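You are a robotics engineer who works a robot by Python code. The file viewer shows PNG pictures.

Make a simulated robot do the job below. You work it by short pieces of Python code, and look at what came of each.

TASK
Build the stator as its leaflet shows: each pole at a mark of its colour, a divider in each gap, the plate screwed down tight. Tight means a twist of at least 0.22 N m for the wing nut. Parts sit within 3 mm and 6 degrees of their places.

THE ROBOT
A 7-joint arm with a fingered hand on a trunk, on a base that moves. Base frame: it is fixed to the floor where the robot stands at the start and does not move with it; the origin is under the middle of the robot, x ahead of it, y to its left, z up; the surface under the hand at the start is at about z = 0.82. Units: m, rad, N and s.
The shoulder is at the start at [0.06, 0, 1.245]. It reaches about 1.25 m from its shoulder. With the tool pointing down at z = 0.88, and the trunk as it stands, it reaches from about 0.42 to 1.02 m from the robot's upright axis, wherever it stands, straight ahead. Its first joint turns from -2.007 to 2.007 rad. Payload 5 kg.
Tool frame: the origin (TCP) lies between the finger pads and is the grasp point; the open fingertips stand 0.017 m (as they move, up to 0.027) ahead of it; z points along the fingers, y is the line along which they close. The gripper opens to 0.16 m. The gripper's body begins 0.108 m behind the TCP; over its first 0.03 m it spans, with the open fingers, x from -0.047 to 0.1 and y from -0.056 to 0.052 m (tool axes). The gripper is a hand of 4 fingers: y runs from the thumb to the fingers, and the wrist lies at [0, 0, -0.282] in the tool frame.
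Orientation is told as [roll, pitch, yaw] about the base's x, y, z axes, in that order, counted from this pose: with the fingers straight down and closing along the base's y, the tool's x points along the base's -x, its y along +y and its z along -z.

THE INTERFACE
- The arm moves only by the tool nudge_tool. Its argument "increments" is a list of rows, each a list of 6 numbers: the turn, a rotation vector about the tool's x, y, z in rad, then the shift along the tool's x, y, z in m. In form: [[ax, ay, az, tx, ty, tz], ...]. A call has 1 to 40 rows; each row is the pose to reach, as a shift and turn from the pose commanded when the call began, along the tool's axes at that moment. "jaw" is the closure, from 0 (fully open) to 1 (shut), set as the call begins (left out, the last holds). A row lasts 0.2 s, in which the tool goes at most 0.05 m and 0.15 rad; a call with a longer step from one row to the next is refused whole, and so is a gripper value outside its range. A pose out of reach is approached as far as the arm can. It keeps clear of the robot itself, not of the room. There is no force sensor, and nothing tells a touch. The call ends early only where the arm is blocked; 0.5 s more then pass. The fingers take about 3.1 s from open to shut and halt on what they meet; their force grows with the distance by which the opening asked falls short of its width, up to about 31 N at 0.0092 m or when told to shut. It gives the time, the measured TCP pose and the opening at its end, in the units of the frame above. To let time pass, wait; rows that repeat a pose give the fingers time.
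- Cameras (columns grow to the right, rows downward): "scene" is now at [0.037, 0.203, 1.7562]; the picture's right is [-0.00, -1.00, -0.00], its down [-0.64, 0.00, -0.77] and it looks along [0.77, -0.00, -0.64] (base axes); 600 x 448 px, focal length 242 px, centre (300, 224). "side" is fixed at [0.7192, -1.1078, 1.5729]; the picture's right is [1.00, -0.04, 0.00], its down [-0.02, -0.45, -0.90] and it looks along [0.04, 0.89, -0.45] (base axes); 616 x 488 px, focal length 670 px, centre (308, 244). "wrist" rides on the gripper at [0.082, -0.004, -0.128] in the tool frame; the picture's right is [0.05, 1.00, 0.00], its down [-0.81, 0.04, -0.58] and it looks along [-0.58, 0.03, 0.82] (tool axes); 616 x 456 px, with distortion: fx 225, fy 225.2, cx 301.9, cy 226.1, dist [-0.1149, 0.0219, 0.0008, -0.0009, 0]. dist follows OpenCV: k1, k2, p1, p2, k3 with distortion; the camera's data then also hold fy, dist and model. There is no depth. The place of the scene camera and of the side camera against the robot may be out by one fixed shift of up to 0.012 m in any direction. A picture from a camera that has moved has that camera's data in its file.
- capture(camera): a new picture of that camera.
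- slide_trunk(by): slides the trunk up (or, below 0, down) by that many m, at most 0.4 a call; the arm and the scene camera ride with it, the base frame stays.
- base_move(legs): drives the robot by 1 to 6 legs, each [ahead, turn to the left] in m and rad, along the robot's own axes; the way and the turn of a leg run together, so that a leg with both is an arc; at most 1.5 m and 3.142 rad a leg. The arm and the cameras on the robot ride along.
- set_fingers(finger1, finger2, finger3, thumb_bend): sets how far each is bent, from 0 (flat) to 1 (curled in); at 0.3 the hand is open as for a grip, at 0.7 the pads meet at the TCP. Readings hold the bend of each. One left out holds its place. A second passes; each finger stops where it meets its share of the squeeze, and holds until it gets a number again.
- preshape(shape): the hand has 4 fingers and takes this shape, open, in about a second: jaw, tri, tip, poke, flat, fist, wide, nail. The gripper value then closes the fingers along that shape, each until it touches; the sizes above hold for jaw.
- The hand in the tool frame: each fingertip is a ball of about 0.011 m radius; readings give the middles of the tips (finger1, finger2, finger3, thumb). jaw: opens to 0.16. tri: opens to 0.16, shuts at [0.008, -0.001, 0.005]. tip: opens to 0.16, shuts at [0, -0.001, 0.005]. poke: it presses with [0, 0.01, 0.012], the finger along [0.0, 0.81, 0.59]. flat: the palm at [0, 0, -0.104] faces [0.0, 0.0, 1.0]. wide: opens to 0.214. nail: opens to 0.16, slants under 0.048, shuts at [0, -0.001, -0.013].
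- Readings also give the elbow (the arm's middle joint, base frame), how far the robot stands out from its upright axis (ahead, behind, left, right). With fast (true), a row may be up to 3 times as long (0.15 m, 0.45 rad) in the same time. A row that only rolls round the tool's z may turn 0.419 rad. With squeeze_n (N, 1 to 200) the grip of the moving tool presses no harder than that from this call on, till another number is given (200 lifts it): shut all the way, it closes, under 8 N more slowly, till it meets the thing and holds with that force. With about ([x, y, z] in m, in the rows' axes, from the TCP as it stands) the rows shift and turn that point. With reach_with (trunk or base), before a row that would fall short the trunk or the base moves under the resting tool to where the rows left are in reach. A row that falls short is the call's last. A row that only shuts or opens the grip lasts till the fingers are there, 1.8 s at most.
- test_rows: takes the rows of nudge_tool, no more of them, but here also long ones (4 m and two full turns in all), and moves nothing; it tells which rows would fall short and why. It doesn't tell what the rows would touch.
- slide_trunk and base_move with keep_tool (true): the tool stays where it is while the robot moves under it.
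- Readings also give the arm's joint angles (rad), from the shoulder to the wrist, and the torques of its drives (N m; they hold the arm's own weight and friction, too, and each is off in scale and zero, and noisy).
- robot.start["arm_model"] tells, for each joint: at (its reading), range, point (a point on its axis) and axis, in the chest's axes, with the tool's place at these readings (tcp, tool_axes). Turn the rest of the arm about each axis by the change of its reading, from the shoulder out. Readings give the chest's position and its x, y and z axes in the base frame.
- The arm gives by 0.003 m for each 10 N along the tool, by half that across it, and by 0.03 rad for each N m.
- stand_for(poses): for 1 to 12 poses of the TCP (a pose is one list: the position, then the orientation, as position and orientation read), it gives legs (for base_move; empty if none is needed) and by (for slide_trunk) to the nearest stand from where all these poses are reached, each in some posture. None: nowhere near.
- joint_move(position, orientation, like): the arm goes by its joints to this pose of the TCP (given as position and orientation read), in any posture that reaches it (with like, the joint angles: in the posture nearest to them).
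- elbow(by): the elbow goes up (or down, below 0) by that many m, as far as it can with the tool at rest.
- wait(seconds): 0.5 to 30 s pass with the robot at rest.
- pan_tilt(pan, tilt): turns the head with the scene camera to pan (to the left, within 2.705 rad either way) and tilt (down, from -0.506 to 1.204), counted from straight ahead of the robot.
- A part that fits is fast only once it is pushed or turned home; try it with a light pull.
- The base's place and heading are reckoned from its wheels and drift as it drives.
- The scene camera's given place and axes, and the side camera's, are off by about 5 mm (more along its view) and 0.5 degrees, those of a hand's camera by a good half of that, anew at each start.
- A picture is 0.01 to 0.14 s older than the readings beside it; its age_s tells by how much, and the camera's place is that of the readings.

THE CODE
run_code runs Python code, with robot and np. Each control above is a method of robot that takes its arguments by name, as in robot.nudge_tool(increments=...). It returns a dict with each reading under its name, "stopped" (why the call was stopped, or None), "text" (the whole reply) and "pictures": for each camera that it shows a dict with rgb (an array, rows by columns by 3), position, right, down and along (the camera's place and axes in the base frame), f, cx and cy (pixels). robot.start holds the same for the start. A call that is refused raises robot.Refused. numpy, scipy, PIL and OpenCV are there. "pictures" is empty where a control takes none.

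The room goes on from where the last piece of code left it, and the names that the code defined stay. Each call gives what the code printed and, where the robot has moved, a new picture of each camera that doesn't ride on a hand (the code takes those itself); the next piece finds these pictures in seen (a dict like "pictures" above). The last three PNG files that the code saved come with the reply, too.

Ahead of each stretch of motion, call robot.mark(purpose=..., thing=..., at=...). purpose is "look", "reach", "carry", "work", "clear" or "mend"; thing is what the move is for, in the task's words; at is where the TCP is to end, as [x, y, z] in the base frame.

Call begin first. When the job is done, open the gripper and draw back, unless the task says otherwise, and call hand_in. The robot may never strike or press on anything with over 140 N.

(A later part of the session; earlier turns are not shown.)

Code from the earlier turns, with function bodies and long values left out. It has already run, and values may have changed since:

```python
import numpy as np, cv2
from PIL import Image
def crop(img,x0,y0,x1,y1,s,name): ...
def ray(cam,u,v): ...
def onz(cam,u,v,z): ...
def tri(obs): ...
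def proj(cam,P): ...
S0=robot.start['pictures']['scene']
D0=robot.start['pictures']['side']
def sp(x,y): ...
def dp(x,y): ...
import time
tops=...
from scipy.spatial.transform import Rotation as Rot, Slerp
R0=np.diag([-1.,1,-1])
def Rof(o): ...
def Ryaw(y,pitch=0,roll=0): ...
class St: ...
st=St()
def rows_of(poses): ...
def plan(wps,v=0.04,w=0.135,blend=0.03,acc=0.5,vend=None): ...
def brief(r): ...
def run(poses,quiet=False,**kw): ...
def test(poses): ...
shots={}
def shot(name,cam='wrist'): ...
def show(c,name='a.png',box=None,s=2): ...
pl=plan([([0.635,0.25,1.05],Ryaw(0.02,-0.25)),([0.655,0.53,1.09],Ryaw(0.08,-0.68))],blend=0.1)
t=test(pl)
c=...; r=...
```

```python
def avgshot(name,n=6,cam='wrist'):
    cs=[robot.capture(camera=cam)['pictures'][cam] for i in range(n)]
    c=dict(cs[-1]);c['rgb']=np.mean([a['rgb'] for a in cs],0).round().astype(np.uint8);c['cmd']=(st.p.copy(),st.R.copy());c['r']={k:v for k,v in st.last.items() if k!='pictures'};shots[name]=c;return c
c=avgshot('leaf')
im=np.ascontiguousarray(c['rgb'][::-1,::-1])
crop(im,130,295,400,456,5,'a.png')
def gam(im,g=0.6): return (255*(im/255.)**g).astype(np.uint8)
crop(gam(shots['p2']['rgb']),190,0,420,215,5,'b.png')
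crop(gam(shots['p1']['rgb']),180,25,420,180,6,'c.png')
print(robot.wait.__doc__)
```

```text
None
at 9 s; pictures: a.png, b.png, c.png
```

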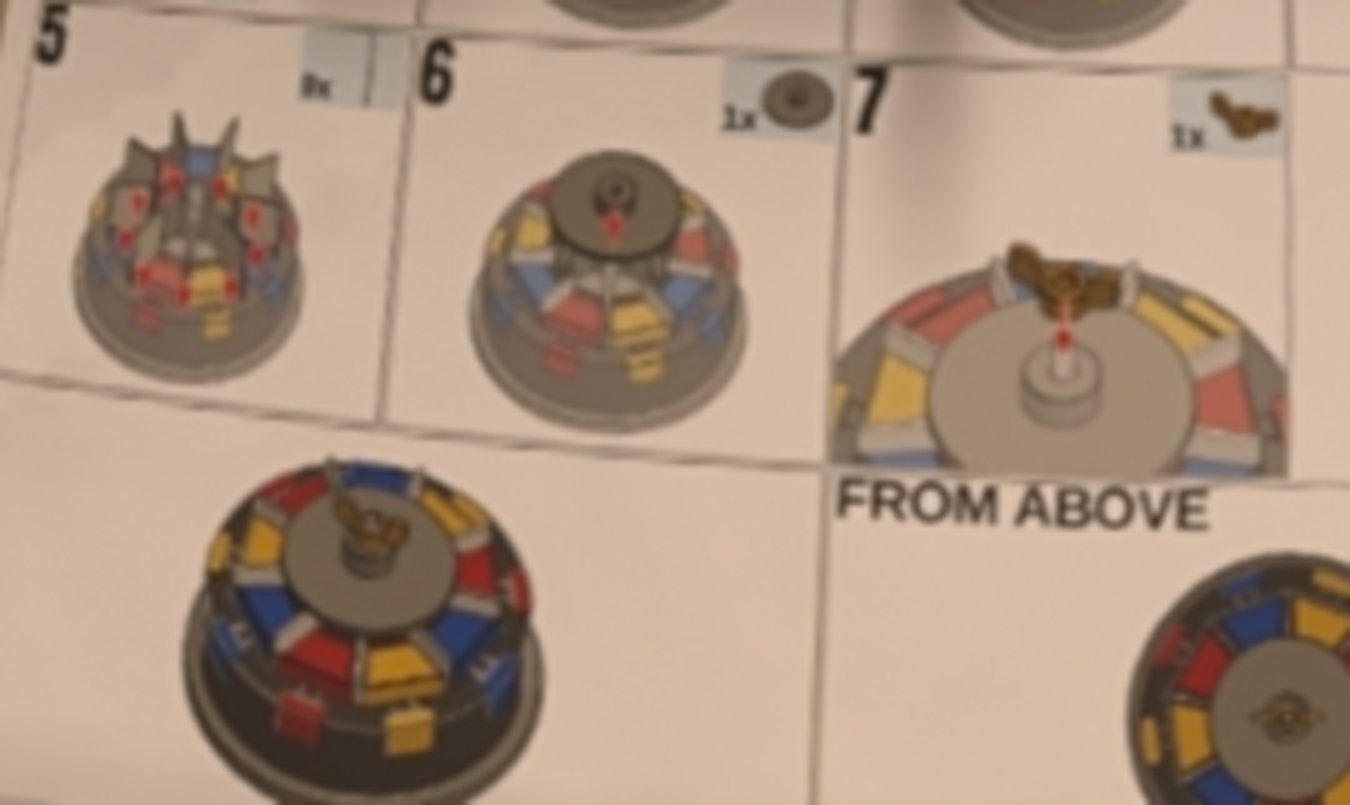

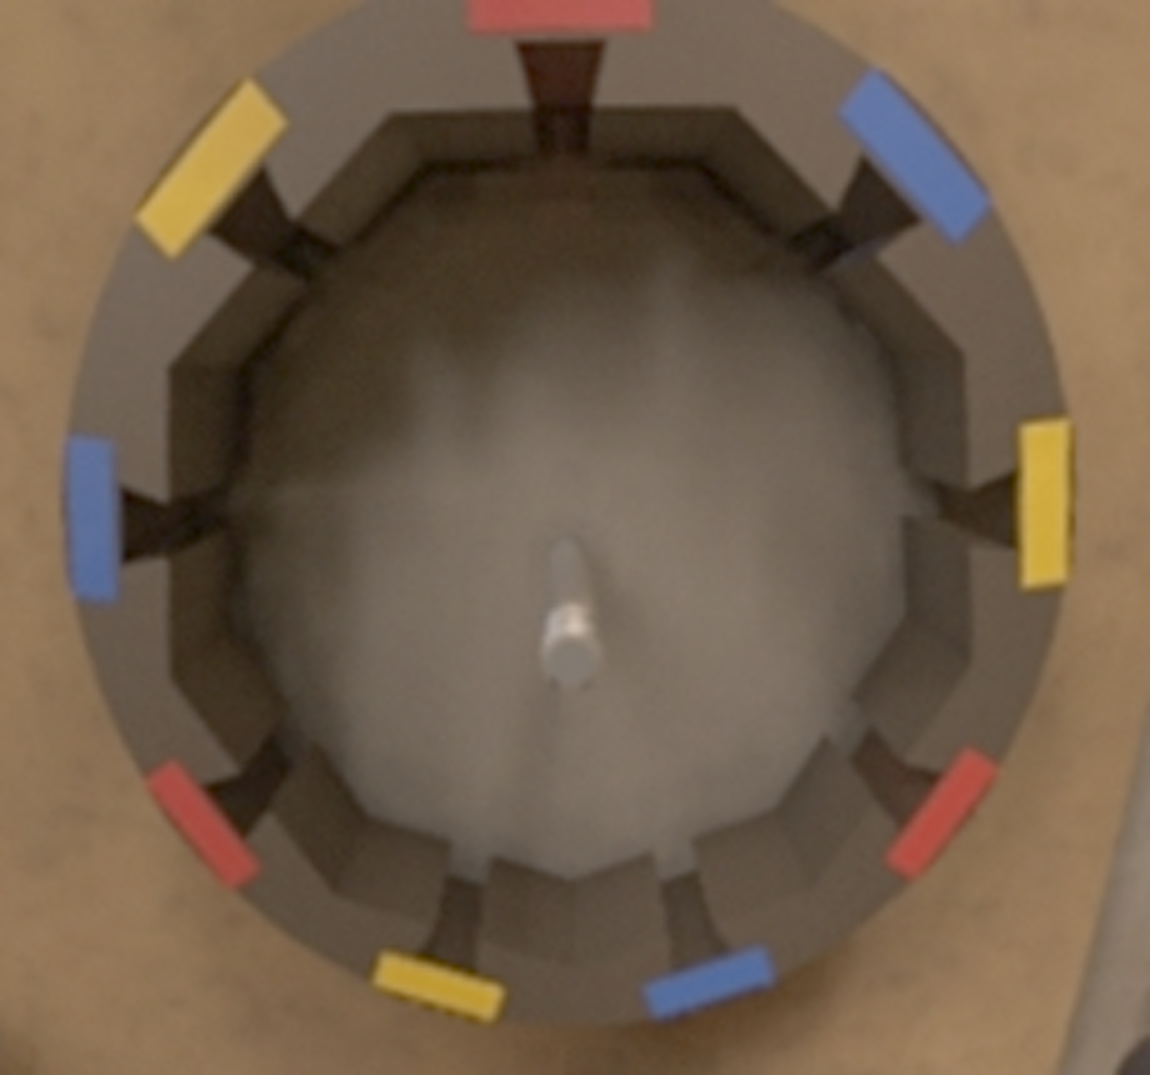

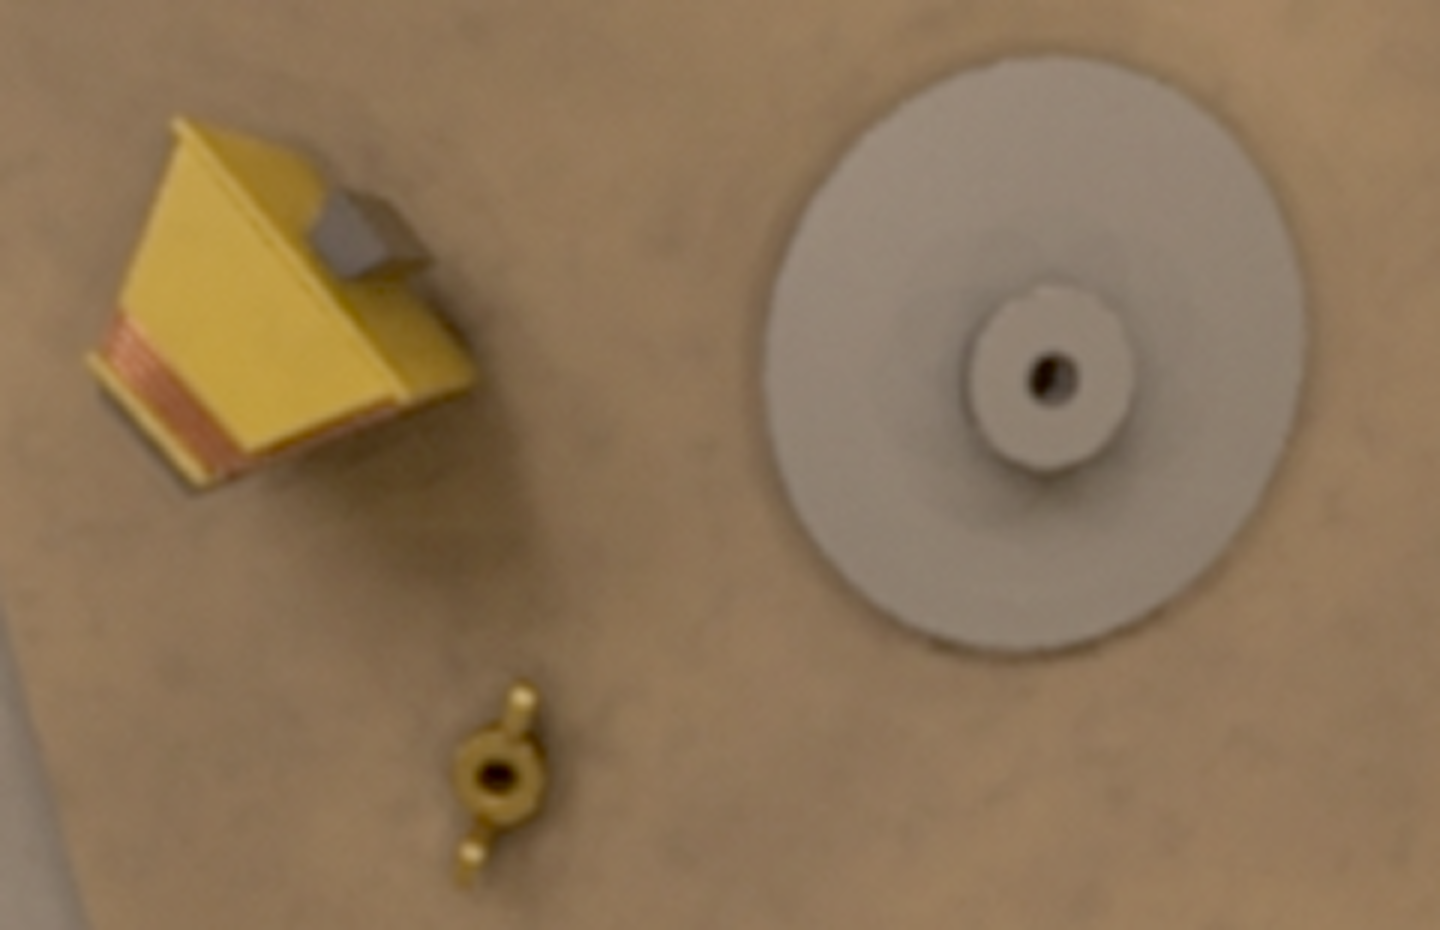

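```python
from PIL import ImageDraw
def grid(c,box,s,name,g=0.65,step=10,over=None,ret=False):
    x0,y0,x1,y1=box
    im=Image.fromarray(cv2.resize(gam(c['rgb'],g)[y0:y1,x0:x1],None,fx=s,fy=s,interpolation=cv2.INTER_CUBIC));d=ImageDraw.Draw(im)
    f=lambda u,v:((u-x0+.5)*s-.5,(v-y0+.5)*s-.5)
    if step:
        for u in range(-(-x0//step)*step,x1,step):
            d.text((f(u,0)[0]-8,0),str(u),fill=(255,255,255))
            for v in range(-(-y0//step)*step,y1,step):
                a,b=f(u,v);d.line([a-2,b,a+2,b],fill=(0,255,255));d.line([a,b-2,a,b+2],fill=(0,255,255))
        for v in range(-(-y0//step)*step,y1,step): d.text((0,f(0,v)[1]-5),str(v),fill=(255,255,255))
    if over:
        for o in over:
            col=(0,255,0)
            if isinstance(o,tuple): o,col=o
            q=proj(c,np.array(o))
            if len(q)==1: a,b=f(*q[0]);d.ellipse([a-2,b-2,a+2,b+2],fill=col)
            else: d.line([f(*p) for p in q],fill=col)
    if ret: return im
    im.save(name)
grid(shots['p2'],(290,205,400,315),11,'a.png')
grid(shots['leaf'],(0,70,150,165),9,'b.png')
grid(shots['p1'],(195,185,420,300),6,'c.png')
for k in ('p1','p2','leaf'):
    c=shots[k];r=[l[2] for l in st.log if np.allclose(l[0],c['cmd'][0])][-1];R=Rof(r['orientation'])
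    print(R.T@(c['position']-np.array(r['position'])),R.T@c['right'],R.T@c['down'],R.T@c['along'])
print(st.last['text'])
```

```text
[ 0.082  -0.0044 -0.1273] [0.0537 0.9986 0.0007] [-0.8146  0.0442 -0.5784] [-0.5777  0.0305  0.8156]
[ 0.0821 -0.0013 -0.1275] [ 0.0511  0.9987 -0.0001] [-0.8157  0.0417 -0.5769] [-0.5761  0.0296  0.8168]
[ 0.0811 -0.0031 -0.1279] [0.0531 0.9985 0.0017] [-0.8161  0.0444 -0.5761] [-0.5755  0.0291  0.8174]
time_s: 9.5
position: [0.6545, 0.5292, 1.0897]
orientation: [0.008, -0.684, 0.072]
opening: 0.1602
shape: tip
bend: [0.02, 0.3, 0.02, 0.3]
fingertips: [[0.0301, 0.1242, -0.0141], [0.0, 0.0897, 0.0059], [-0.0297, 0.1251, -0.016], [0.0002, -0.093, 0.0041]]
joint angles: [-1.08, 0.635, -0.253, 1.798, -0.979, 0.407, 0.122]
joint torques: [-1.48, -39.02, -6.57, -10.59, -0.21, -0.23, 0.38]
elbow: [0.2276, 0.2865, 1.6207]
joints allow a turn about the tool's z of: [4.712, -3.316]
trunk travel left (down, up): [-0.6, 0.39]
robot x, y, heading: [-0.0021, 0.002, -0.002]
stands out: [0.683, 0.31, 0.671, 0.35]
chest position: [-0.0005, -0.0002, 1.246]
chest axes: [[1.0, 0.0001, -0.0001], [-0.0001, 1.0, -0.0004], [0.0001, 0.0004, 1.0]]
head pan, tilt: [-0.002, 0.7]
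at 9 s; pictures: a.png, b.png, c.png
```

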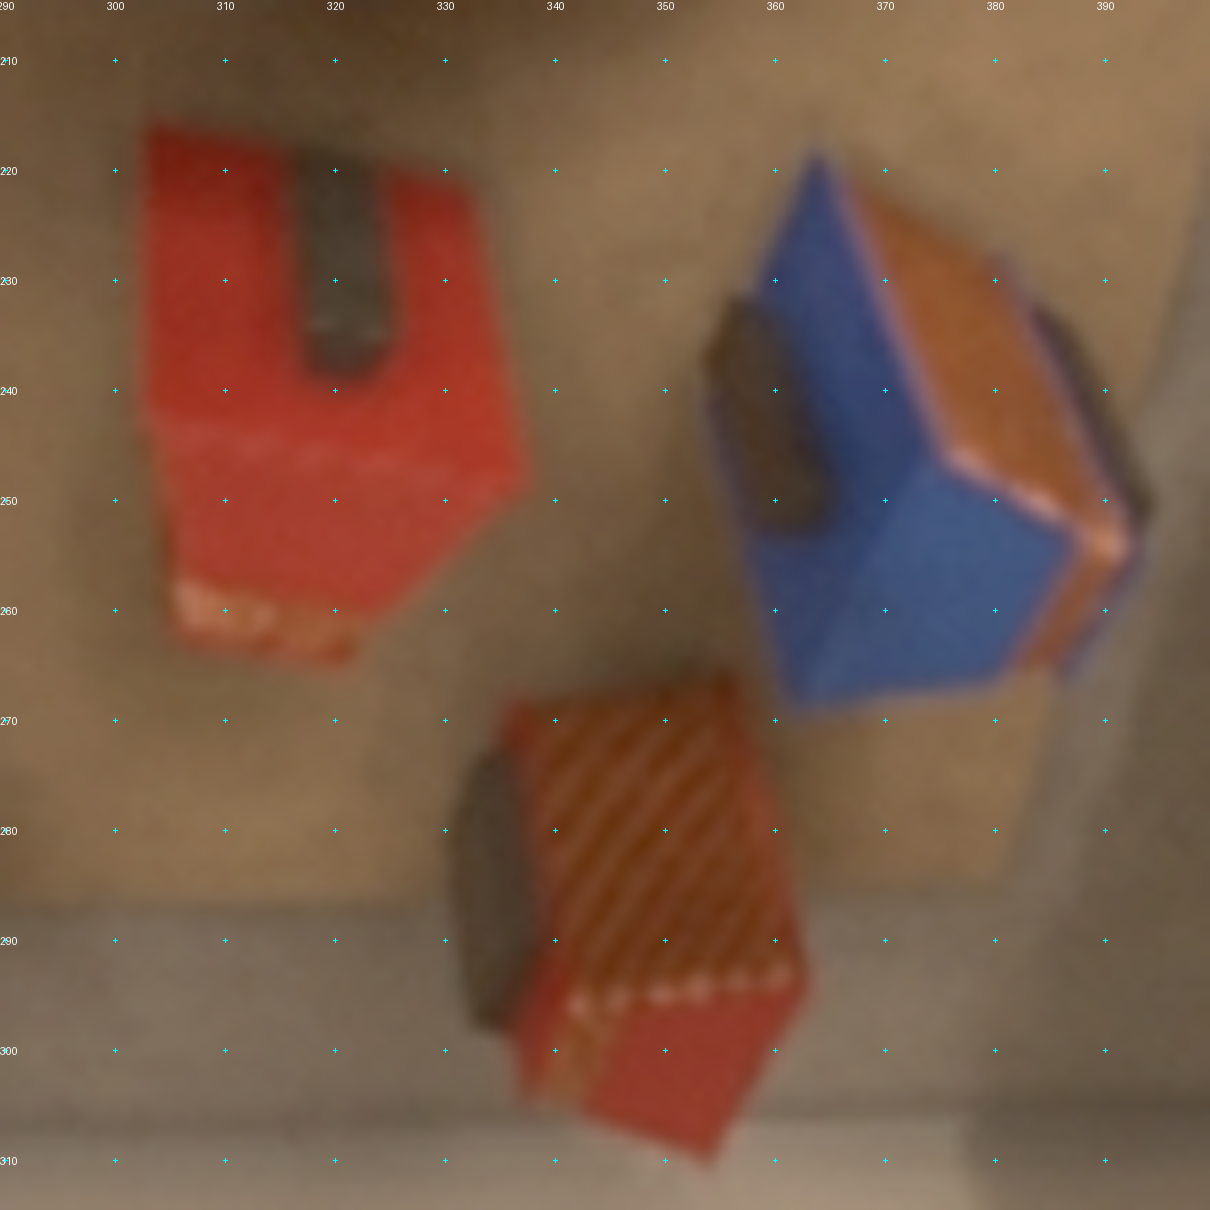

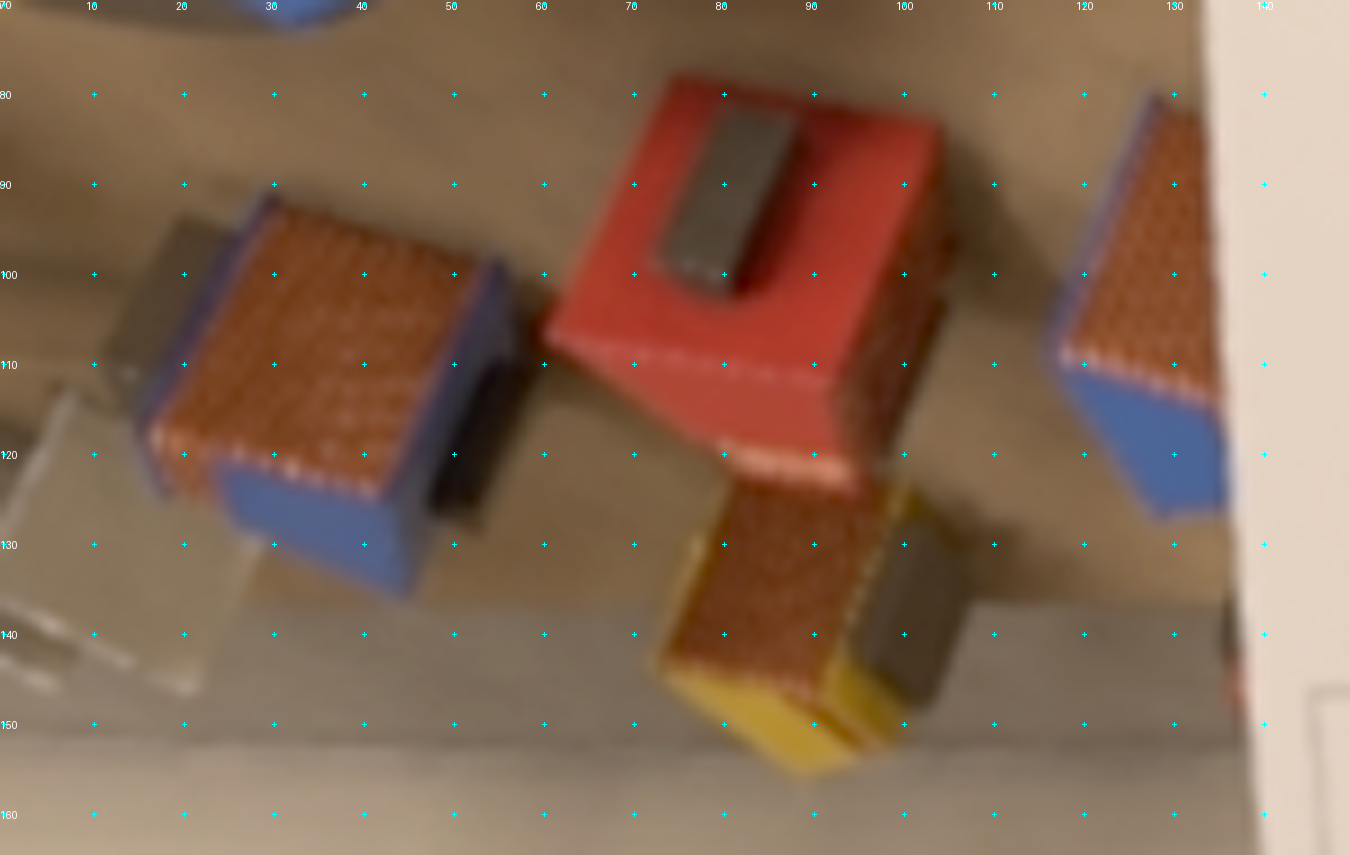

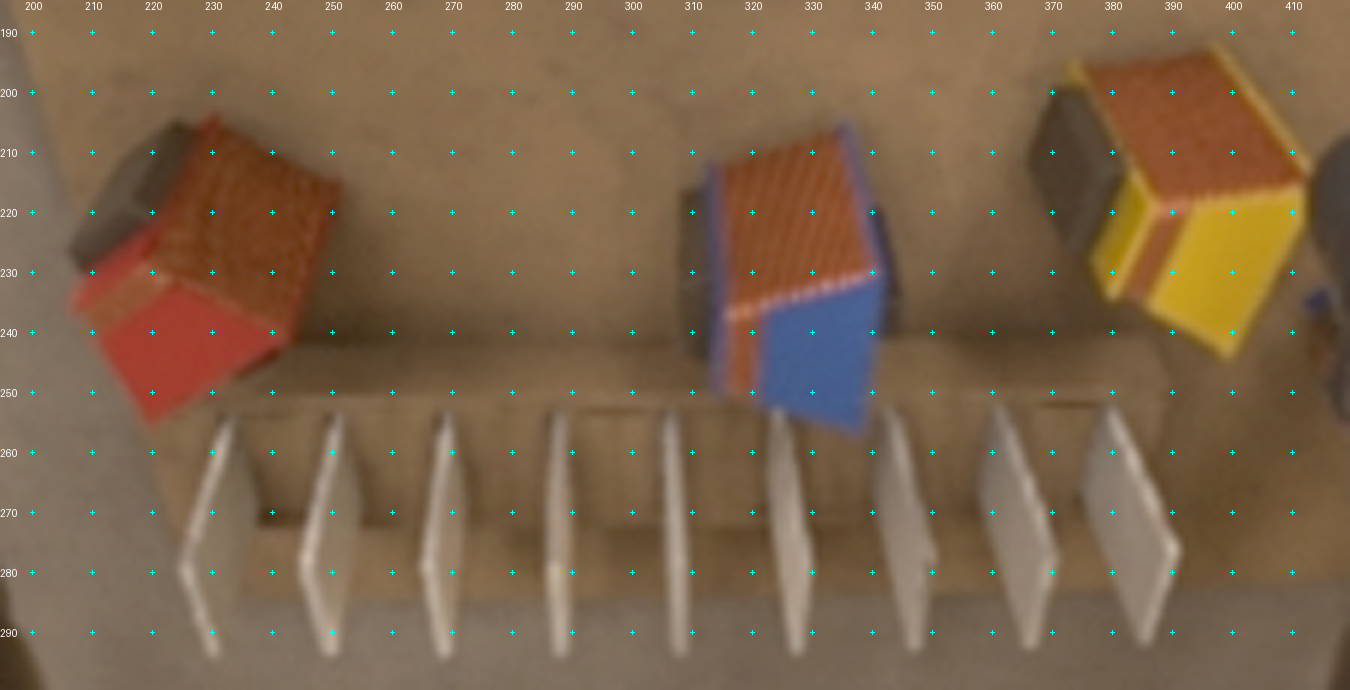

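```python
import os;print(os.cpu_count())
P1,P2,LF=shots['p1'],shots['p2'],shots['leaf']
def cp(x,y,x0,y0,s): return (x0+(x+.5)/s-.5,y0+(y+.5)/s-.5)
R2={'tA':((302.3,242.3),(60.3,107)),'tB':((338,248.3),(92.8,112)),'bA':((302.5,215.7),(74,77.7)),'bB':((332.5,221.7),(104.3,83)),'fA':((306,263.5),(81,122)),'fB':((322,265.7),(94.5,124.3))}
X={}
for k,(a,b) in R2.items(): X[k],e=tri([(P2,*a),(LF,*b)]);print(k,X[k],e)
print(np.linalg.norm(X['tA']-X['tB']),np.linalg.norm(X['bA']-X['bB']),np.linalg.norm(X['fA']-X['fB']))
Y={k:onz(P1,*cp(*v,180,25,6),0.883) for k,v in dict(tA=(178,118),tB=(412,400),fA=(86,358),fB=(203,489),cA=(120,310),cB=(247,453)).items()}
ev=Y['tB']-Y['tA'];print('Wb',np.linalg.norm(ev));ev/=np.linalg.norm(ev);eu=np.cross(ev,[0,0,1]);o=(Y['tA']+Y['tB'])/2
if eu@(o-Y['fA'])<0: eu=-eu
for k,v in Y.items(): print(k,(v-o)@eu,(v-o)@ev)
for z in (0.86,0.865,0.87):
    print(z,[np.round([(onz(P1,*cp(*v,180,25,6),z)-o)@eu,(onz(P1,*cp(*v,180,25,6),z)-o)@ev],4) for v in [(310,238),(345,280),(340,188),(390,255)]])
# ring
def rp(x,y): return (P2,*cp(x,y,190,0,5))
print('stud',tri([rp(570,660),(D0,*cp(513,115,200,235,10))]))
print('blue mark',tri([rp(68,438),(D0,*cp(408,538,200,235,10)),(P1,517.5,89.5)]),tri([rp(78,603),(D0,*cp(541,540,200,235,10)),(P1,*cp(1032,238,0,0,2))]))
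grid(P1,(460,0,616,215),5,'a.png');grid(LF,(0,0,100,80),10,'b.png')
```

```text
2
tA [0.7889 0.1709 0.8944] [0.0007, 0.0007]
tB [0.797  0.2151 0.8937] [0.0004, 0.0004]
bA [0.7887 0.1712 0.8355] [0.001, 0.001]
bB [0.7967 0.2147 0.8351] [0.0011, 0.0011]
fA [0.8215 0.1772 0.8954] [0.0015, 0.0015]
fB [0.8247 0.1981 0.8958] [0.001, 0.001]
0.04494478962395125 0.04421679703563167 0.02110471961605508
Wb 0.04719486710196386
tA -9.467299370574267e-18 -0.02359743355098194
tB -1.1610952250539354e-17 0.023597433550981924
fA -0.03346952828949919 -0.012061269103190901
fB -0.033668457891559686 0.011922675252722299
cA -0.024610875263633095 -0.012901239923300075
cB -0.024572424076982267 0.012829479953894177
0.86 [array([-0.0007, -0.0057]), array([-0.0007,  0.002 ]), array([ 0.0078, -0.0076]), array([0.0073, 0.0041])]
0.865 [array([ 0.0002, -0.0047]), array([0.0002, 0.0029]), array([ 0.0085, -0.0066]), array([0.0081, 0.0048])]
0.87 [array([ 0.0011, -0.0038]), array([0.0012, 0.0037]), array([ 0.0093, -0.0056]), array([0.0088, 0.0056])]
stud (array([0.6533, 0.1646, 0.9362]), [0.0015, 0.0015])
blue mark (array([0.6311, 0.0753, 0.8821]), [0.0009, 0.0025, 0.0027]) (array([0.6574, 0.0764, 0.8864]), [0.0011, 0.0031, 0.0035])
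at 9 s; pictures: a.png, b.png
```

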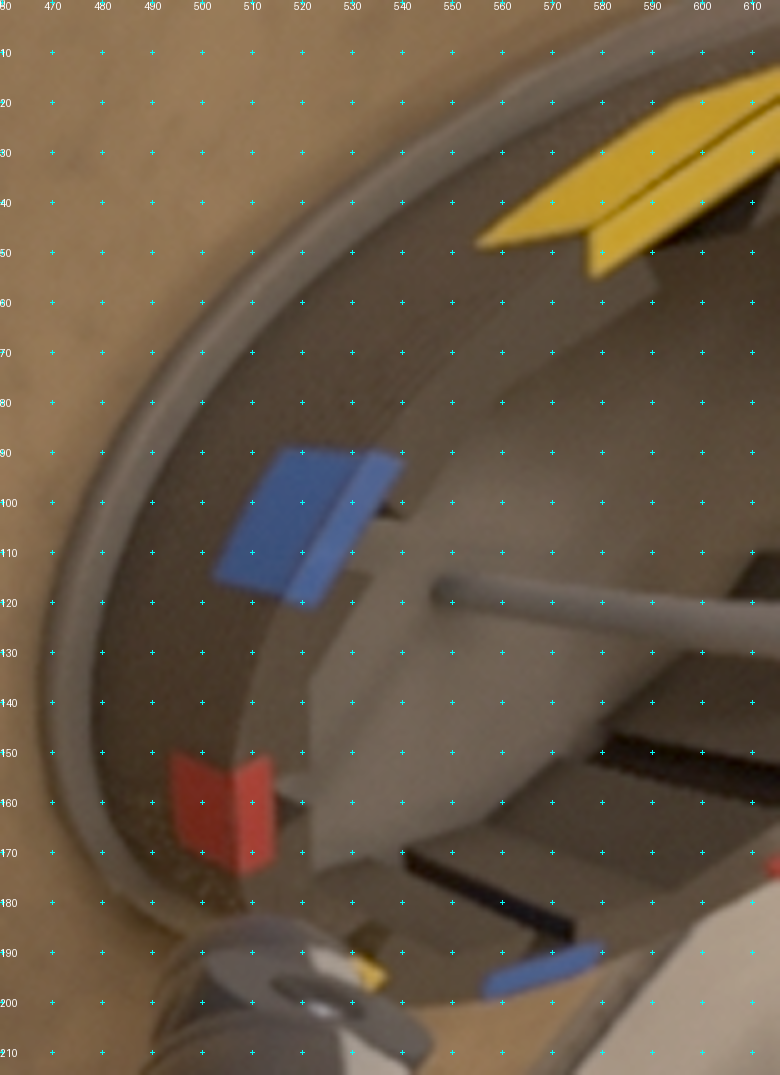

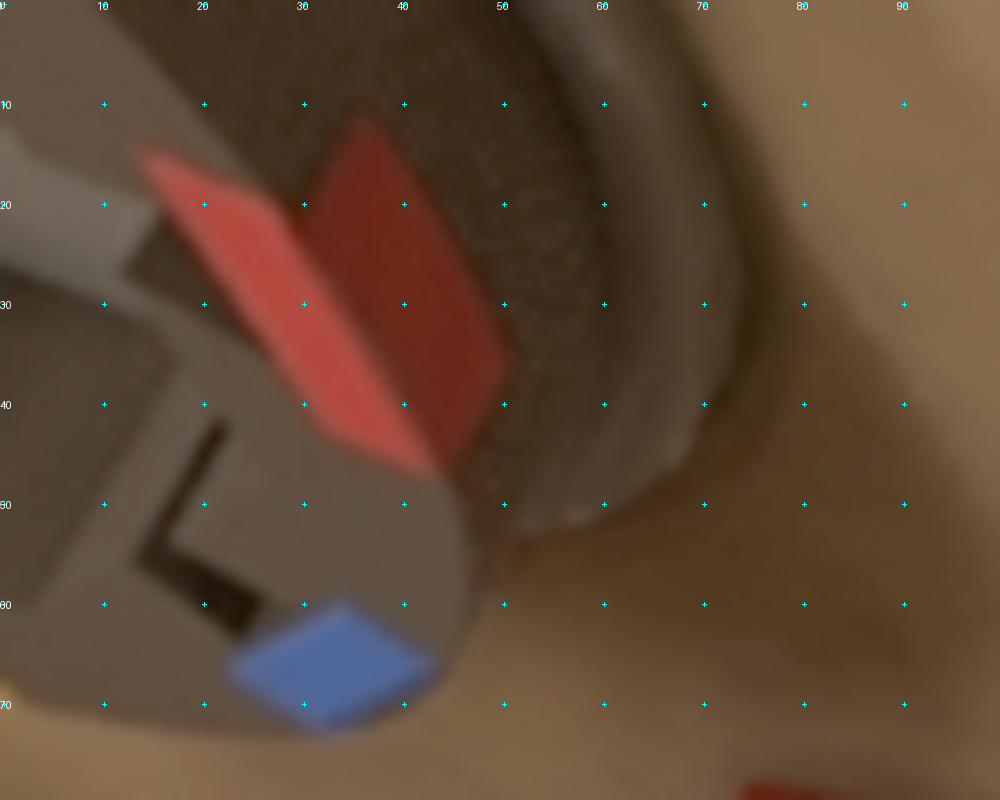

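```python
src=r'''
import numpy as np, cv2
from scipy.spatial.transform import Rotation as Rot
import scipy.sparse as sps, scipy.sparse.linalg as spl
def camR(c):
    M=np.c_[c['right'],c['down'],c['along']];U,_,V=np.linalg.svd(M);return U@V
def rv2m(v): return cv2.Rodrigues(np.array(v,float))[0]
def g6(P,n): return np.array([P.get(n+'.'+k,0.) for k in ('x','y','z','a','b','c')])
def cam_of(P,name,c):
    R=camR(c);p=np.array(c['position'],float)
    d=g6(P,'v_'+name)
    if 'dist' in c:
        tcp=p+R@np.array([-0.0002,-0.007,0.152])
        dR=rv2m(d[3:]);p=tcp+dR@(p-tcp)+d[:3];R=dR@R
        h=g6(P,'he');p=p+R@h[:3];R=R@rv2m(h[3:])
    else:
        p=p+d[:3];R=rv2m(d[3:])@R
    o=dict(c);o.update(position=p,right=R[:,0],down=R[:,1],along=R[:,2]);return o
def pcam(c,X):
    z=np.maximum(X[:,2],1e-3);x=X[:,0]/z;y=X[:,1]/z
    if 'dist' in c:
        k1,k2,p1,p2,k3=c['dist'];r2=np.minimum(x*x+y*y,6)
        g=1+k1*r2+k2*r2**2
        x,y=x*g+2*p1*x*y+p2*(r2+2*x*x),y*g+p1*(r2+2*y*y)+2*p2*x*y
        return np.c_[c['f']*x+c['cx'],c['fy']*y+c['cy']]
    return np.c_[c['f']*x+c['cx'],c['f']*y+c['cy']]
def prism(xy,z0,z1,top,sides,bottom=None):
    xy=np.array(xy,float);n=len(xy)
    if np.sum(xy[:,0]*np.roll(xy[:,1],-1)-xy[:,1]*np.roll(xy[:,0],-1))<0: raise Exception('cw '+str(top))
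    F=[]
    if top: F.append((np.c_[xy,np.full(n,z1)],np.array([0,0,1.]),top))
    for i in range(n):
        l=sides if isinstance(sides,str) else sides[i]
        if not l: continue
        a,b=xy[i],xy[(i+1)%n];d=b-a
        F.append((np.array([[a[0],a[1],z0],[b[0],b[1],z0],[b[0],b[1],z1],[a[0],a[1],z1]]),np.array([d[1],-d[0],0])/np.hypot(*d),l))
    return F
def trap(u0,w0,u1,w1): return [(u0,-w0/2),(u1,-w1/2),(u1,w1/2),(u0,w0/2)]
def xf(F,R,t,pre): return [(v@R.T+t,R@n,pre+l) for v,n,l in F]
def Rz(a): return np.array([[np.cos(a),-np.sin(a),0],[np.sin(a),np.cos(a),0],[0,0,1]])
def circ(r,n=48): a=np.arange(n)/n*2*np.pi;return np.c_[r*np.cos(a),r*np.sin(a)]
def pole_faces(P):
    g=lambda k:P['p.'+k];H,L,t=g('H'),g('L'),g('t');Wb,Wf=g('Wb'),g('Wf');w=lambda u:Wb+(Wb-Wf)*u/L
    e=g('e');c=g('cap')
    F=prism(trap(-t,Wb,0,Wb),0,H,'top',['s1','back','s2','bin'])
    F+=prism(trap(-L,Wf,-L+t,Wf),0,H,'top',['s1','bin','s2','front'])
    F+=prism(trap(-L+t,w(-L+t)-2*e,-t,w(-t)-2*e),0.0008,H-0.0008,'cutop',['cu1',None,'cu2',None])
    F+=prism(trap(-c,w(-c)-2*g('ec'),-t,w(-t)-2*g('ec')),H-0.0008,H,'top',['rim1',None,'rim2','bin'])
    F+=prism(trap(-L-g('s'),g('Ws'),-L,g('Ws2')),g('z0'),g('z1'),'shtop',['sh1',None,'sh2','shf'])
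    F+=prism(trap(0,g('k1'),g('k'),g('k2')),g('kz0'),g('kz1'),'ktop',['k1','kf','k2',None])
    return F
def obj_pose(P,n):
    d=g6(P,n);return rv2m([d[3],d[4],0])@Rz(d[5]),d[:3]+np.array([0,0,P['zb']])
def ring_faces(P):
    g=lambda k:P['r.'+k];a,Ro,h=g('ap'),g('Ro'),g('h');F=[];hf=g('hf')
    T=np.tan(np.pi/9)
    for i in range(9):
        R=Rz(i*2*np.pi/9)
        arc=[(Ro*np.cos(b),Ro*np.sin(b)) for b in np.linspace(-np.pi/9,np.pi/9,7)]
        xy=arc+[(a,a*T),(a,g('s1')/2),(a+g('sd'),g('s2')/2),(a+g('sd'),-g('s2')/2),(a,-g('s1')/2),(a,-a*T)]
        G=prism(xy,hf,h,'top',['out']*6+[None,'in%d'%i,'sa%d'%i,'sb%d'%i,'sc%d'%i,'in%d'%i,None])
        G+=prism(trap(g('m0'),g('mw'),g('m1'),g('mw')),h,h+g('mt'),'m%d'%i,['m%d'%i,'ms%d'%i,'m%d'%i,'m%d'%i])
        G+=prism(trap(Ro-0.001,g('mw'),g('m1'),g('mw')),h-g('mh'),h,None,['ms%d'%i]*3+[None])
        F+=xf(G,R,np.zeros(3),'')
    F+=prism(circ(g('Rb')),0,hf,'base','bside')
    F+=prism(circ(a/np.cos(np.pi/9)+0.008),hf,hf+1e-4,'floor',[None]*48)
    F+=prism(circ(g('rs'),12),hf,g('hs'),'sttop','stud')
    return F
MODELS={'ring':ring_faces,'R':pole_faces,'Y':pole_faces,'B':pole_faces}
PREF={'ring':'r.','R':'p.','Y':'p.','B':'p.'}
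def kind(n): return n if n in MODELS else n[0]
def faces_of(P,objs):
    F=[]
    for n in objs:
        R,t=obj_pose(P,n);F+=xf(MODELS[kind(n)](P),R,t,n+':')
    return F
class Patch:
    def __init__(s,P,name,c,objs,ctx=(),mask=None,ss=4,band=3,sig=None,wt=1.,gs=10,only=None):
        s.name,s.c,s.objs,s.ctx,s.ss,s.band,s.wt,s.gs,s.only=name,c,list(objs),list(ctx),ss,band,wt,gs,only
        s.sig=sig or (0.8 if 'dist' in c else 0.55)
        cc=cam_of(P,name,c);V=np.vstack([f[0] for f in faces_of(P,objs)]);q=pcam(cc,(V-cc['position'])@camR(cc))
        h,w=c['rgb'].shape[:2];m=band+7
        s.x0,s.y0=int(max(0,q[:,0].min()-m)),int(max(0,q[:,1].min()-m));s.x1,s.y1=int(min(w,q[:,0].max()+m)),int(min(h,q[:,1].max()+m))
        s.ok=s.x1-s.x0>12 and s.y1-s.y0>12
        if not s.ok: return
        s.w,s.h=s.x1-s.x0,s.y1-s.y0
        s.I=c['rgb'][s.y0:s.y1,s.x0:s.x1].astype(np.float32)
        s.mask=np.ones((s.h,s.w),bool) if mask is None else mask[s.y0:s.y1,s.x0:s.x1].copy()
        s.mask[:2]=s.mask[-2:]=False;s.mask[:,:2]=s.mask[:,-2:]=False
        u,v=np.meshgrid(np.arange(s.x0,s.x1),np.arange(s.y0,s.y1))
        if 'dist' in c:
            K=np.array([[c['f'],0,c['cx']],[0,c['fy'],c['cy']],[0,0,1]])
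            p=cv2.undistortPointsIter(np.c_[u.ravel(),v.ravel()].astype(float)[:,None],K,np.array(c['dist']),None,None,(3,30,1e-8)).reshape(s.h,s.w,2)
        else: p=np.dstack([(u-c['cx'])/c['f'],(v-c['cy'])/c['f']])
        p=cv2.resize(p.astype(np.float32),None,fx=ss,fy=ss,interpolation=cv2.INTER_LINEAR);s.rx,s.ry=p[...,0].copy(),p[...,1].copy()
        s.ids={'bg':0}
    def render(s,P):
        cc=cam_of(P,s.name,s.c);R=np.c_[cc['right'],cc['down'],cc['along']];o=cc['position'];ss=s.ss
        L=np.zeros((s.h*ss,s.w*ss),np.int16);Z=np.zeros(L.shape,np.float32)
        F=[f for f in faces_of(P,s.objs+s.ctx) if f[1]@(f[0][0]-o)<-1e-6]
        tt=np.array([0,1/3,2/3])[None,:,None]
        Vs=[(v[:,None]*(1-tt)+np.concatenate([v[1:],v[:1]])[:,None]*tt).reshape(-1,3) for v,n,l in F]
        Q=(pcam(cc,(np.vstack(Vs)-o)@R)-[s.x0,s.y0]+.5)*ss-.5;k=0
        for (v,n,l),V in zip(F,Vs):
            q=Q[k:k+len(V)];k+=len(V)
            lo=q.min(0);hi=q.max(0)
            a0,b0=max(0,int(lo[0])-1),max(0,int(lo[1])-1);a1,b1=min(L.shape[1],int(hi[0])+2),min(L.shape[0],int(hi[1])+2)
            if a1<=a0 or b1<=b0: continue
            m=np.zeros((b1-b0,a1-a0),np.uint8);cv2.fillPoly(m,[np.round((q-[a0,b0])*16).astype(np.int32)],1,8,4)
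            nc=(n@R/(n@(v[0]-o))).astype(np.float32);z=nc[0]*s.rx[b0:b1,a0:a1]+nc[1]*s.ry[b0:b1,a0:a1]+nc[2]
            zz=Z[b0:b1,a0:a1];m=(m>0)&(z>zz);zz[m]=z[m];L[b0:b1,a0:a1][m]=s.ids.setdefault(l,len(s.ids))
        return L
    def down(s,A): return cv2.GaussianBlur(cv2.resize(A,(s.w,s.h),interpolation=cv2.INTER_AREA),(0,0),s.sg)
    def setup(s,P,extra=0):
        s.sg=np.hypot(s.sig,extra);L=s.render(P);s.L=L;ss=s.ss
        own=np.array([any(k.startswith(n+':') for n in s.objs) and (s.only is None or s.only(k)) for k in s.ids]);O=own[L]
        E=np.zeros(L.shape,np.float32);E[:,1:]+=(L[:,1:]!=L[:,:-1])&(O[:,1:]|O[:,:-1]);E[1:]+=(L[1:]!=L[:-1])&(O[1:]|O[:-1])
        b=int(s.band+extra);E=cv2.dilate((cv2.resize(E,(s.w,s.h),interpolation=cv2.INTER_AREA)>0).astype(np.uint8),cv2.getStructuringElement(2,(2*b+1,2*b+1)))>0
        s.sel=np.nonzero(E&s.mask);n=len(s.sel[0]);s.n=n
        if n<40: return False
        I=s.I if not extra else cv2.GaussianBlur(s.I,(0,0),extra);s.Y=I[s.sel]
        gs=s.gs;nx,ny=s.w//gs+2,s.h//gs+2;yy,xx=np.mgrid[:s.h,:s.w];fx,fy=(xx/gs).ravel(),(yy/gs).ravel();ix,iy=fx.astype(int),fy.astype(int);fx-=ix;fy-=iy;N=s.h*s.w
        B=sps.csr_matrix((np.r_[(1-fx)*(1-fy),fx*(1-fy),(1-fx)*fy,fx*fy],(np.tile(np.arange(N),4),np.r_[iy*nx+ix,iy*nx+ix+1,(iy+1)*nx+ix,(iy+1)*nx+ix+1])),shape=(N,nx*ny))
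        Bs=B[s.sel[0]*s.w+s.sel[1]];cols=[];reg=[];s.info=[]
        for k in np.nonzero(np.bincount(L.ravel()))[0]:
            A=s.down((L==k).astype(np.float32))[s.sel];A[A<2e-3]=0
            if A.sum()<0.5: continue
            M=sps.diags(A)@Bs;use=np.nonzero(np.asarray(M.sum(0)).ravel()>0.3)[0]
            cols+= [sps.csr_matrix(A[:,None]),M[:,use]];reg+=[1e-3]+[0.3 if k==0 else 1.0]*len(use);s.info.append((k,use))
        s.A=sps.hstack(cols).tocsr().astype(float);s.reg=sps.diags(reg);W=np.ones(n);mu=s.Y.mean(0)
        for it in range(3):
            s.lu=spl.splu((s.A.T@sps.diags(W)@s.A+s.reg).tocsc());C=s.lu.solve(s.A.T@(W[:,None]*(s.Y-mu)));s.res=s.Y-mu-s.A@C
            e=np.sqrt((s.res**2).mean(1));s.sc=max(1.5,1.5*np.median(e));s.W=W;W=1/(1+(e/(2*s.sc))**2)
        s.fields=np.zeros((len(s.ids)+60,s.h,s.w,3),np.float32)+mu.astype(np.float32);j=0
        for k,use in s.info:
            s.fields[k]=(mu+C[j]+B[:,use]@C[j+1:j+1+len(use)]).reshape(s.h,s.w,3);j+=1+len(use)
        s.pix=(np.arange(s.h*ss)[:,None]//ss)*s.w+np.arange(s.w*ss)[None]//ss
        s.ff=s.fields.reshape(-1,3)
        return True
    def diff(s,La,Lb):
        i=np.nonzero(La!=Lb);p=s.pix[i];N=s.h*s.w;d=s.ff[La[i].astype(int)*N+p]-s.ff[Lb[i].astype(int)*N+p]
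        D=np.stack([np.bincount(p,d[:,c],N) for c in range(3)],1).reshape(s.h,s.w,3).astype(np.float32)/s.ss**2
        return cv2.GaussianBlur(D,(0,0),s.sg)[s.sel]
    def normal(s,P,free,link):
        cc=cam_of(P,s.name,s.c);dist=np.linalg.norm(cc['position']-obj_pose(P,s.objs[0])[1]);st=0.4*dist/s.c['f']
        pre=[n+'.' for n in s.objs]+[PREF[kind(n)] for n in s.objs]+['v_'+s.name+'.','zb']+(['he.'] if 'dist' in s.c else [])+['L.']
        ks=[k for k in free if any(k.startswith(p) for p in pre)];J=[]
        for k in ks:
            h=st
            if k[-2:] in('.a','.b','.c') and not k.startswith(('p.','r.')): h=st/(dist*0.6 if k.startswith(('he','v_')) else 0.06 if k.startswith('ring') else 0.025)
            J.append(s.diff(s.render(link({**P,k:P.get(k,0)+h})),s.render(link({**P,k:P.get(k,0)-h})))/(2*h))
        if not ks: return ks,np.zeros((0,0)),np.zeros(0)
        J=np.stack(J,2).astype(float);n=len(ks);H=np.zeros((n,n));g=np.zeros(n)
        for c in range(3):
            WJ=s.W[:,None]*J[:,c];AJ=s.A.T@WJ;H+=J[:,c].T@WJ-AJ.T@s.lu.solve(AJ);g+=WJ.T@s.res[:,c]
        w=s.wt/(s.sc**2*40)
        return ks,H*w,g*w
def solve(P,patches,free,its=(2,1,0,0),link=lambda p:p,verbose=True):
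    """free: dict name->(prior mean or None, sigma)"""
    P=dict(P);keys=list(free);ix={k:i for i,k in enumerate(keys)};mean={k:(P.get(k,0.) if free[k][0] is None else free[k][0]) for k in keys}
    for ex in its:
        H=np.diag([1/free[k][1]**2 for k in keys]);g=np.array([(mean[k]-P.get(k,0.))/free[k][1]**2 for k in keys]);sc=[]
        for p in patches:
            if not p.ok or not p.setup(link(P),ex): continue
            ks,h,gg=p.normal(P,keys,link);i=[ix[k] for k in ks];H[np.ix_(i,i)]+=h;g[i]+=gg;sc.append(p.sc);del p.fields,p.ff
        d=np.linalg.solve(H,g)
        for k in keys: P[k]=P.get(k,0.)+d[ix[k]]
        C=np.linalg.inv(H)
        if verbose: print('ex',ex,'res',round(float(np.mean(sc)),2),'maxstep',keys[int(np.argmax(abs(d)))],round(float(abs(d).max()),5))
    return link(P),dict(zip(keys,np.sqrt(np.diag(C))))
def overlay(P,p,s=6,g=0.65,lines=True):
    L=p.render(P);im=cv2.resize((255*(p.I/255)**g).astype(np.uint8),None,fx=s,fy=s,interpolation=cv2.INTER_CUBIC)
    L=cv2.resize(L,(p.w*s,p.h*s),interpolation=cv2.INTER_NEAREST);E=np.zeros(L.shape,bool);E[:,1:]|=L[:,1:]!=L[:,:-1];E[1:]|=L[1:]!=L[:-1]
    M=cv2.resize(p.mask.astype(np.uint8),(p.w*s,p.h*s),interpolation=cv2.INTER_NEAREST)>0
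    if lines: im[E&M]=(im[E&M]*0.4+np.array([0,255,0])*0.6);im[E&~M]=(im[E&~M]*0.6+np.array([255,0,255])*0.4)
    return im
def montage(ims,name,W=1500):
    from PIL import Image
    x=y=h=0;pos=[]
    for im in ims:
        if x and x+im.shape[1]>W: x=0;y+=h+4;h=0
        pos.append((x,y));x+=im.shape[1]+4;h=max(h,im.shape[0])
    out=Image.new('RGB',(max(p[0]+im.shape[1] for p,im in zip(pos,ims)),y+h))
    for p,im in zip(pos,ims): out.paste(Image.fromarray(im),p)
    out.save(name)
'''
open('fitlib.py','w').write(src);exec(src)
zt=0.8915
c0=onz(P2,*rp(570,660)[1:],0.947);print('stud',c0,onz(P2,*rp(565,545)[1:],0.842))
for n,v in dict(c1=(390,113),c2=(737,106),c3=(963,350),c4=(170,370),c5=(172,680),c6=(972,660),m0=(467,32),m1=(652,28),mo=(67,438),mi=(112,440),sl=(517,40),sr=(607,40),sl2=(530,110),sr2=(596,110),far=(570,1025)).items():
    q=onz(P2,*rp(*v)[1:],zt);print(n,q,np.linalg.norm((q-c0)[:2]))
```

```text
stud [0.6525 0.1647 0.947 ] [0.6509 0.1642 0.842 ]
c1 [0.5843 0.1347 0.8915] 0.07453579701628077
c2 [0.5807 0.1861 0.8915] 0.07497858097577113
c3 [0.6103 0.2264 0.8915] 0.0748601315907301
c4 [0.62   0.0983 0.8915] 0.07393596540561609
c5 [0.6705 0.093  0.8915] 0.07384763321247334
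c6 [0.6592 0.2388 0.8915] 0.07440836426148771
m0 [0.5739 0.146  0.8915] 0.08084797523552756
m1 [0.572  0.1727 0.8915] 0.08095070666349671
mo [0.6303 0.0796 0.8915] 0.08792726673103207
mi [0.6306 0.0873 0.8915] 0.08042214741530497
sl [0.5745 0.1532 0.8915] 0.07884183614177966
sr [0.5738 0.1663 0.8915] 0.0787196008671218
sl2 [0.5831 0.1554 0.8915] 0.07004540794429716
sr2 [0.5826 0.1652 0.8915] 0.06995758807231103
far [0.7399 0.1698 0.8915] 0.0874804039905146
at 9 s; pictures: none, as the robot has not moved
```

```python
P={'zb':0.834,'p.H':0.06,'p.L':0.032,'p.t':0.0012,'p.Wb':0.045,'p.Wf':0.023,'p.e':0.0003,'p.ec':0.0012,'p.cap':0.0235,'p.s':0.005,'p.Ws':0.02,'p.Ws2':0.02,'p.z0':0.005,'p.z1':0.046,'p.k':0.008,'p.k1':0.0073,'p.k2':0.011,'p.kz0':0.005,'p.kz1':0.046,
'r.ap':0.07,'r.Ro':0.088,'r.h':0.057,'r.hf':0.008,'r.s1':0.009,'r.s2':0.013,'r.sd':0.009,'r.m0':0.0805,'r.m1':0.0885,'r.mw':0.0265,'r.mt':0.001,'r.mh':0.02,'r.Rb':0.096,'r.rs':0.004,'r.hs':0.113,
'ring.x':0.652,'ring.y':0.1645,'ring.c':np.radians(183.7)}
init={'R2':(P2,(302.3,242.3),(338,248.3)),'B1':(P2,(374.5,246.5),(361.7,269.5)),'R1':(P2,(363.5,294),(354,310.5)),'Y1':(P2,(254.5,290),(255,309.5)),'B2':(P2,(246,267),(228.5,281.5)),'Y2':(P1,(413,215),(399.5,244)),'B3':(P1,(342,230),(338.5,257)),'R3':(P1,(243,241),(219,255)),'Y3':(P1,cp(178,118,180,25,6),cp(412,400,180,25,6))}
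for n,(c,a,b) in init.items():
    A,B=onz(c,*a,0.894),onz(c,*b,0.894);m=(A+B)/2;u=np.cross(B-A,[0,0,1]);cen=tri([sp(*tops[n][0]),dp(*tops[n][1])])[0]
    if u@(m-cen)<0:u=-u
    P[n+'.x'],P[n+'.y'],P[n+'.c']=m[0],m[1],np.arctan2(u[1],u[0]);print(n,m,round(np.degrees(P[n+'.c']),1),round(np.linalg.norm(A-B),4))
POLES=list(init)
def polymask(polys,shape=(456,616)):
    m=np.ones(shape,np.uint8)
    for p in polys: cv2.fillPoly(m,[np.array(p,np.int32)],0)
    return m>0
thumb=[(115,400),(113,260),(130,230),(130,205),(150,188),(175,186),(192,200),(193,265),(215,320),(237,400)]
MO=polymask([thumb,[(383,390),(420,280),(409,215),(425,200),(445,206),(466,228),(476,238),(487,200),(505,179),(532,184),(550,205),(568,245),(565,400)],[(0,456),(120,370),(560,370),(616,440),(616,456)]])
MJ=polymask([thumb,[(375,390),(398,245),(409,215),(428,200),(424,170),(445,161),(490,185),(528,230),(552,350),(560,400)],[(0,456),(120,370),(560,370),(616,440),(616,456)]])
ML=MO&polymask([[(131,0),(500,0),(500,230),(141,230)]])
W0=robot.start['pictures']['wrist'];shots['w0']=W0
views={'p1':(P1,MO,['Y3','R3','B3','Y2','ring']),'p2':(P2,MO,['R2','B1','R1','Y1','B2','R3','B3','ring']),'leaf':(LF,ML,['R2','B2','Y1','B1','ring']),'w0':(W0,MJ,['Y3','R3','B3','ring'])}
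def near(P,n): return [m for m in POLES+['ring'] if m!=n and np.hypot(P[m+'.x']-P[n+'.x'],P[m+'.y']-P[n+'.y'])<0.0]
def mk(P,views):
    out=[]
    for v,(c,m,os_) in views.items():
        for o in os_: out.append(Patch(P,v,c,[o],ctx=(['R2'] if (v,o)==('leaf','Y1') else []),mask=m,ss=3 if o=='ring' else 4,gs=16 if o=='ring' else 10))
    return out
pt=mk(P,views)
montage([overlay(P,p,4) for p in pt if p.objs!=['ring']],'a.png');montage([overlay(P,p,3) for p in pt if p.objs==['ring']],'b.png')
t=time.time();p=pt[0];p.setup(P);print(time.time()-t);t=time.time();p.render(P);print(time.time()-t)
p=pt[12];t=time.time();p.setup(P);print(time.time()-t);t=time.time();p.render(P);print(time.time()-t)
```

```text
R2 [0.7937 0.1931 0.894 ] 170.6 0.0447
B1 [0.8127 0.2562 0.894 ] -100.5 0.0411
R1 [0.905  0.2634 0.894 ] 81.9 0.0422
Y1 [0.9065 0.1054 0.894 ] -93.7 0.0485
B2 [0.8512 0.0854 0.894 ] 47.7 0.0414
Y2 [0.7909 0.001  0.894 ] 86.1 0.0435
B3 [ 0.8163 -0.076   0.894 ] 93.0 0.0432
R3 [ 0.8304 -0.2127  0.894 ] 36.6 0.0425
Y3 [ 0.6378 -0.1916  0.894 ] 130.6 0.0449
0.11920881271362305
0.002523660659790039
1.0927834510803223
0.018114089965820312
at 9 s; pictures: a.png, b.png
```

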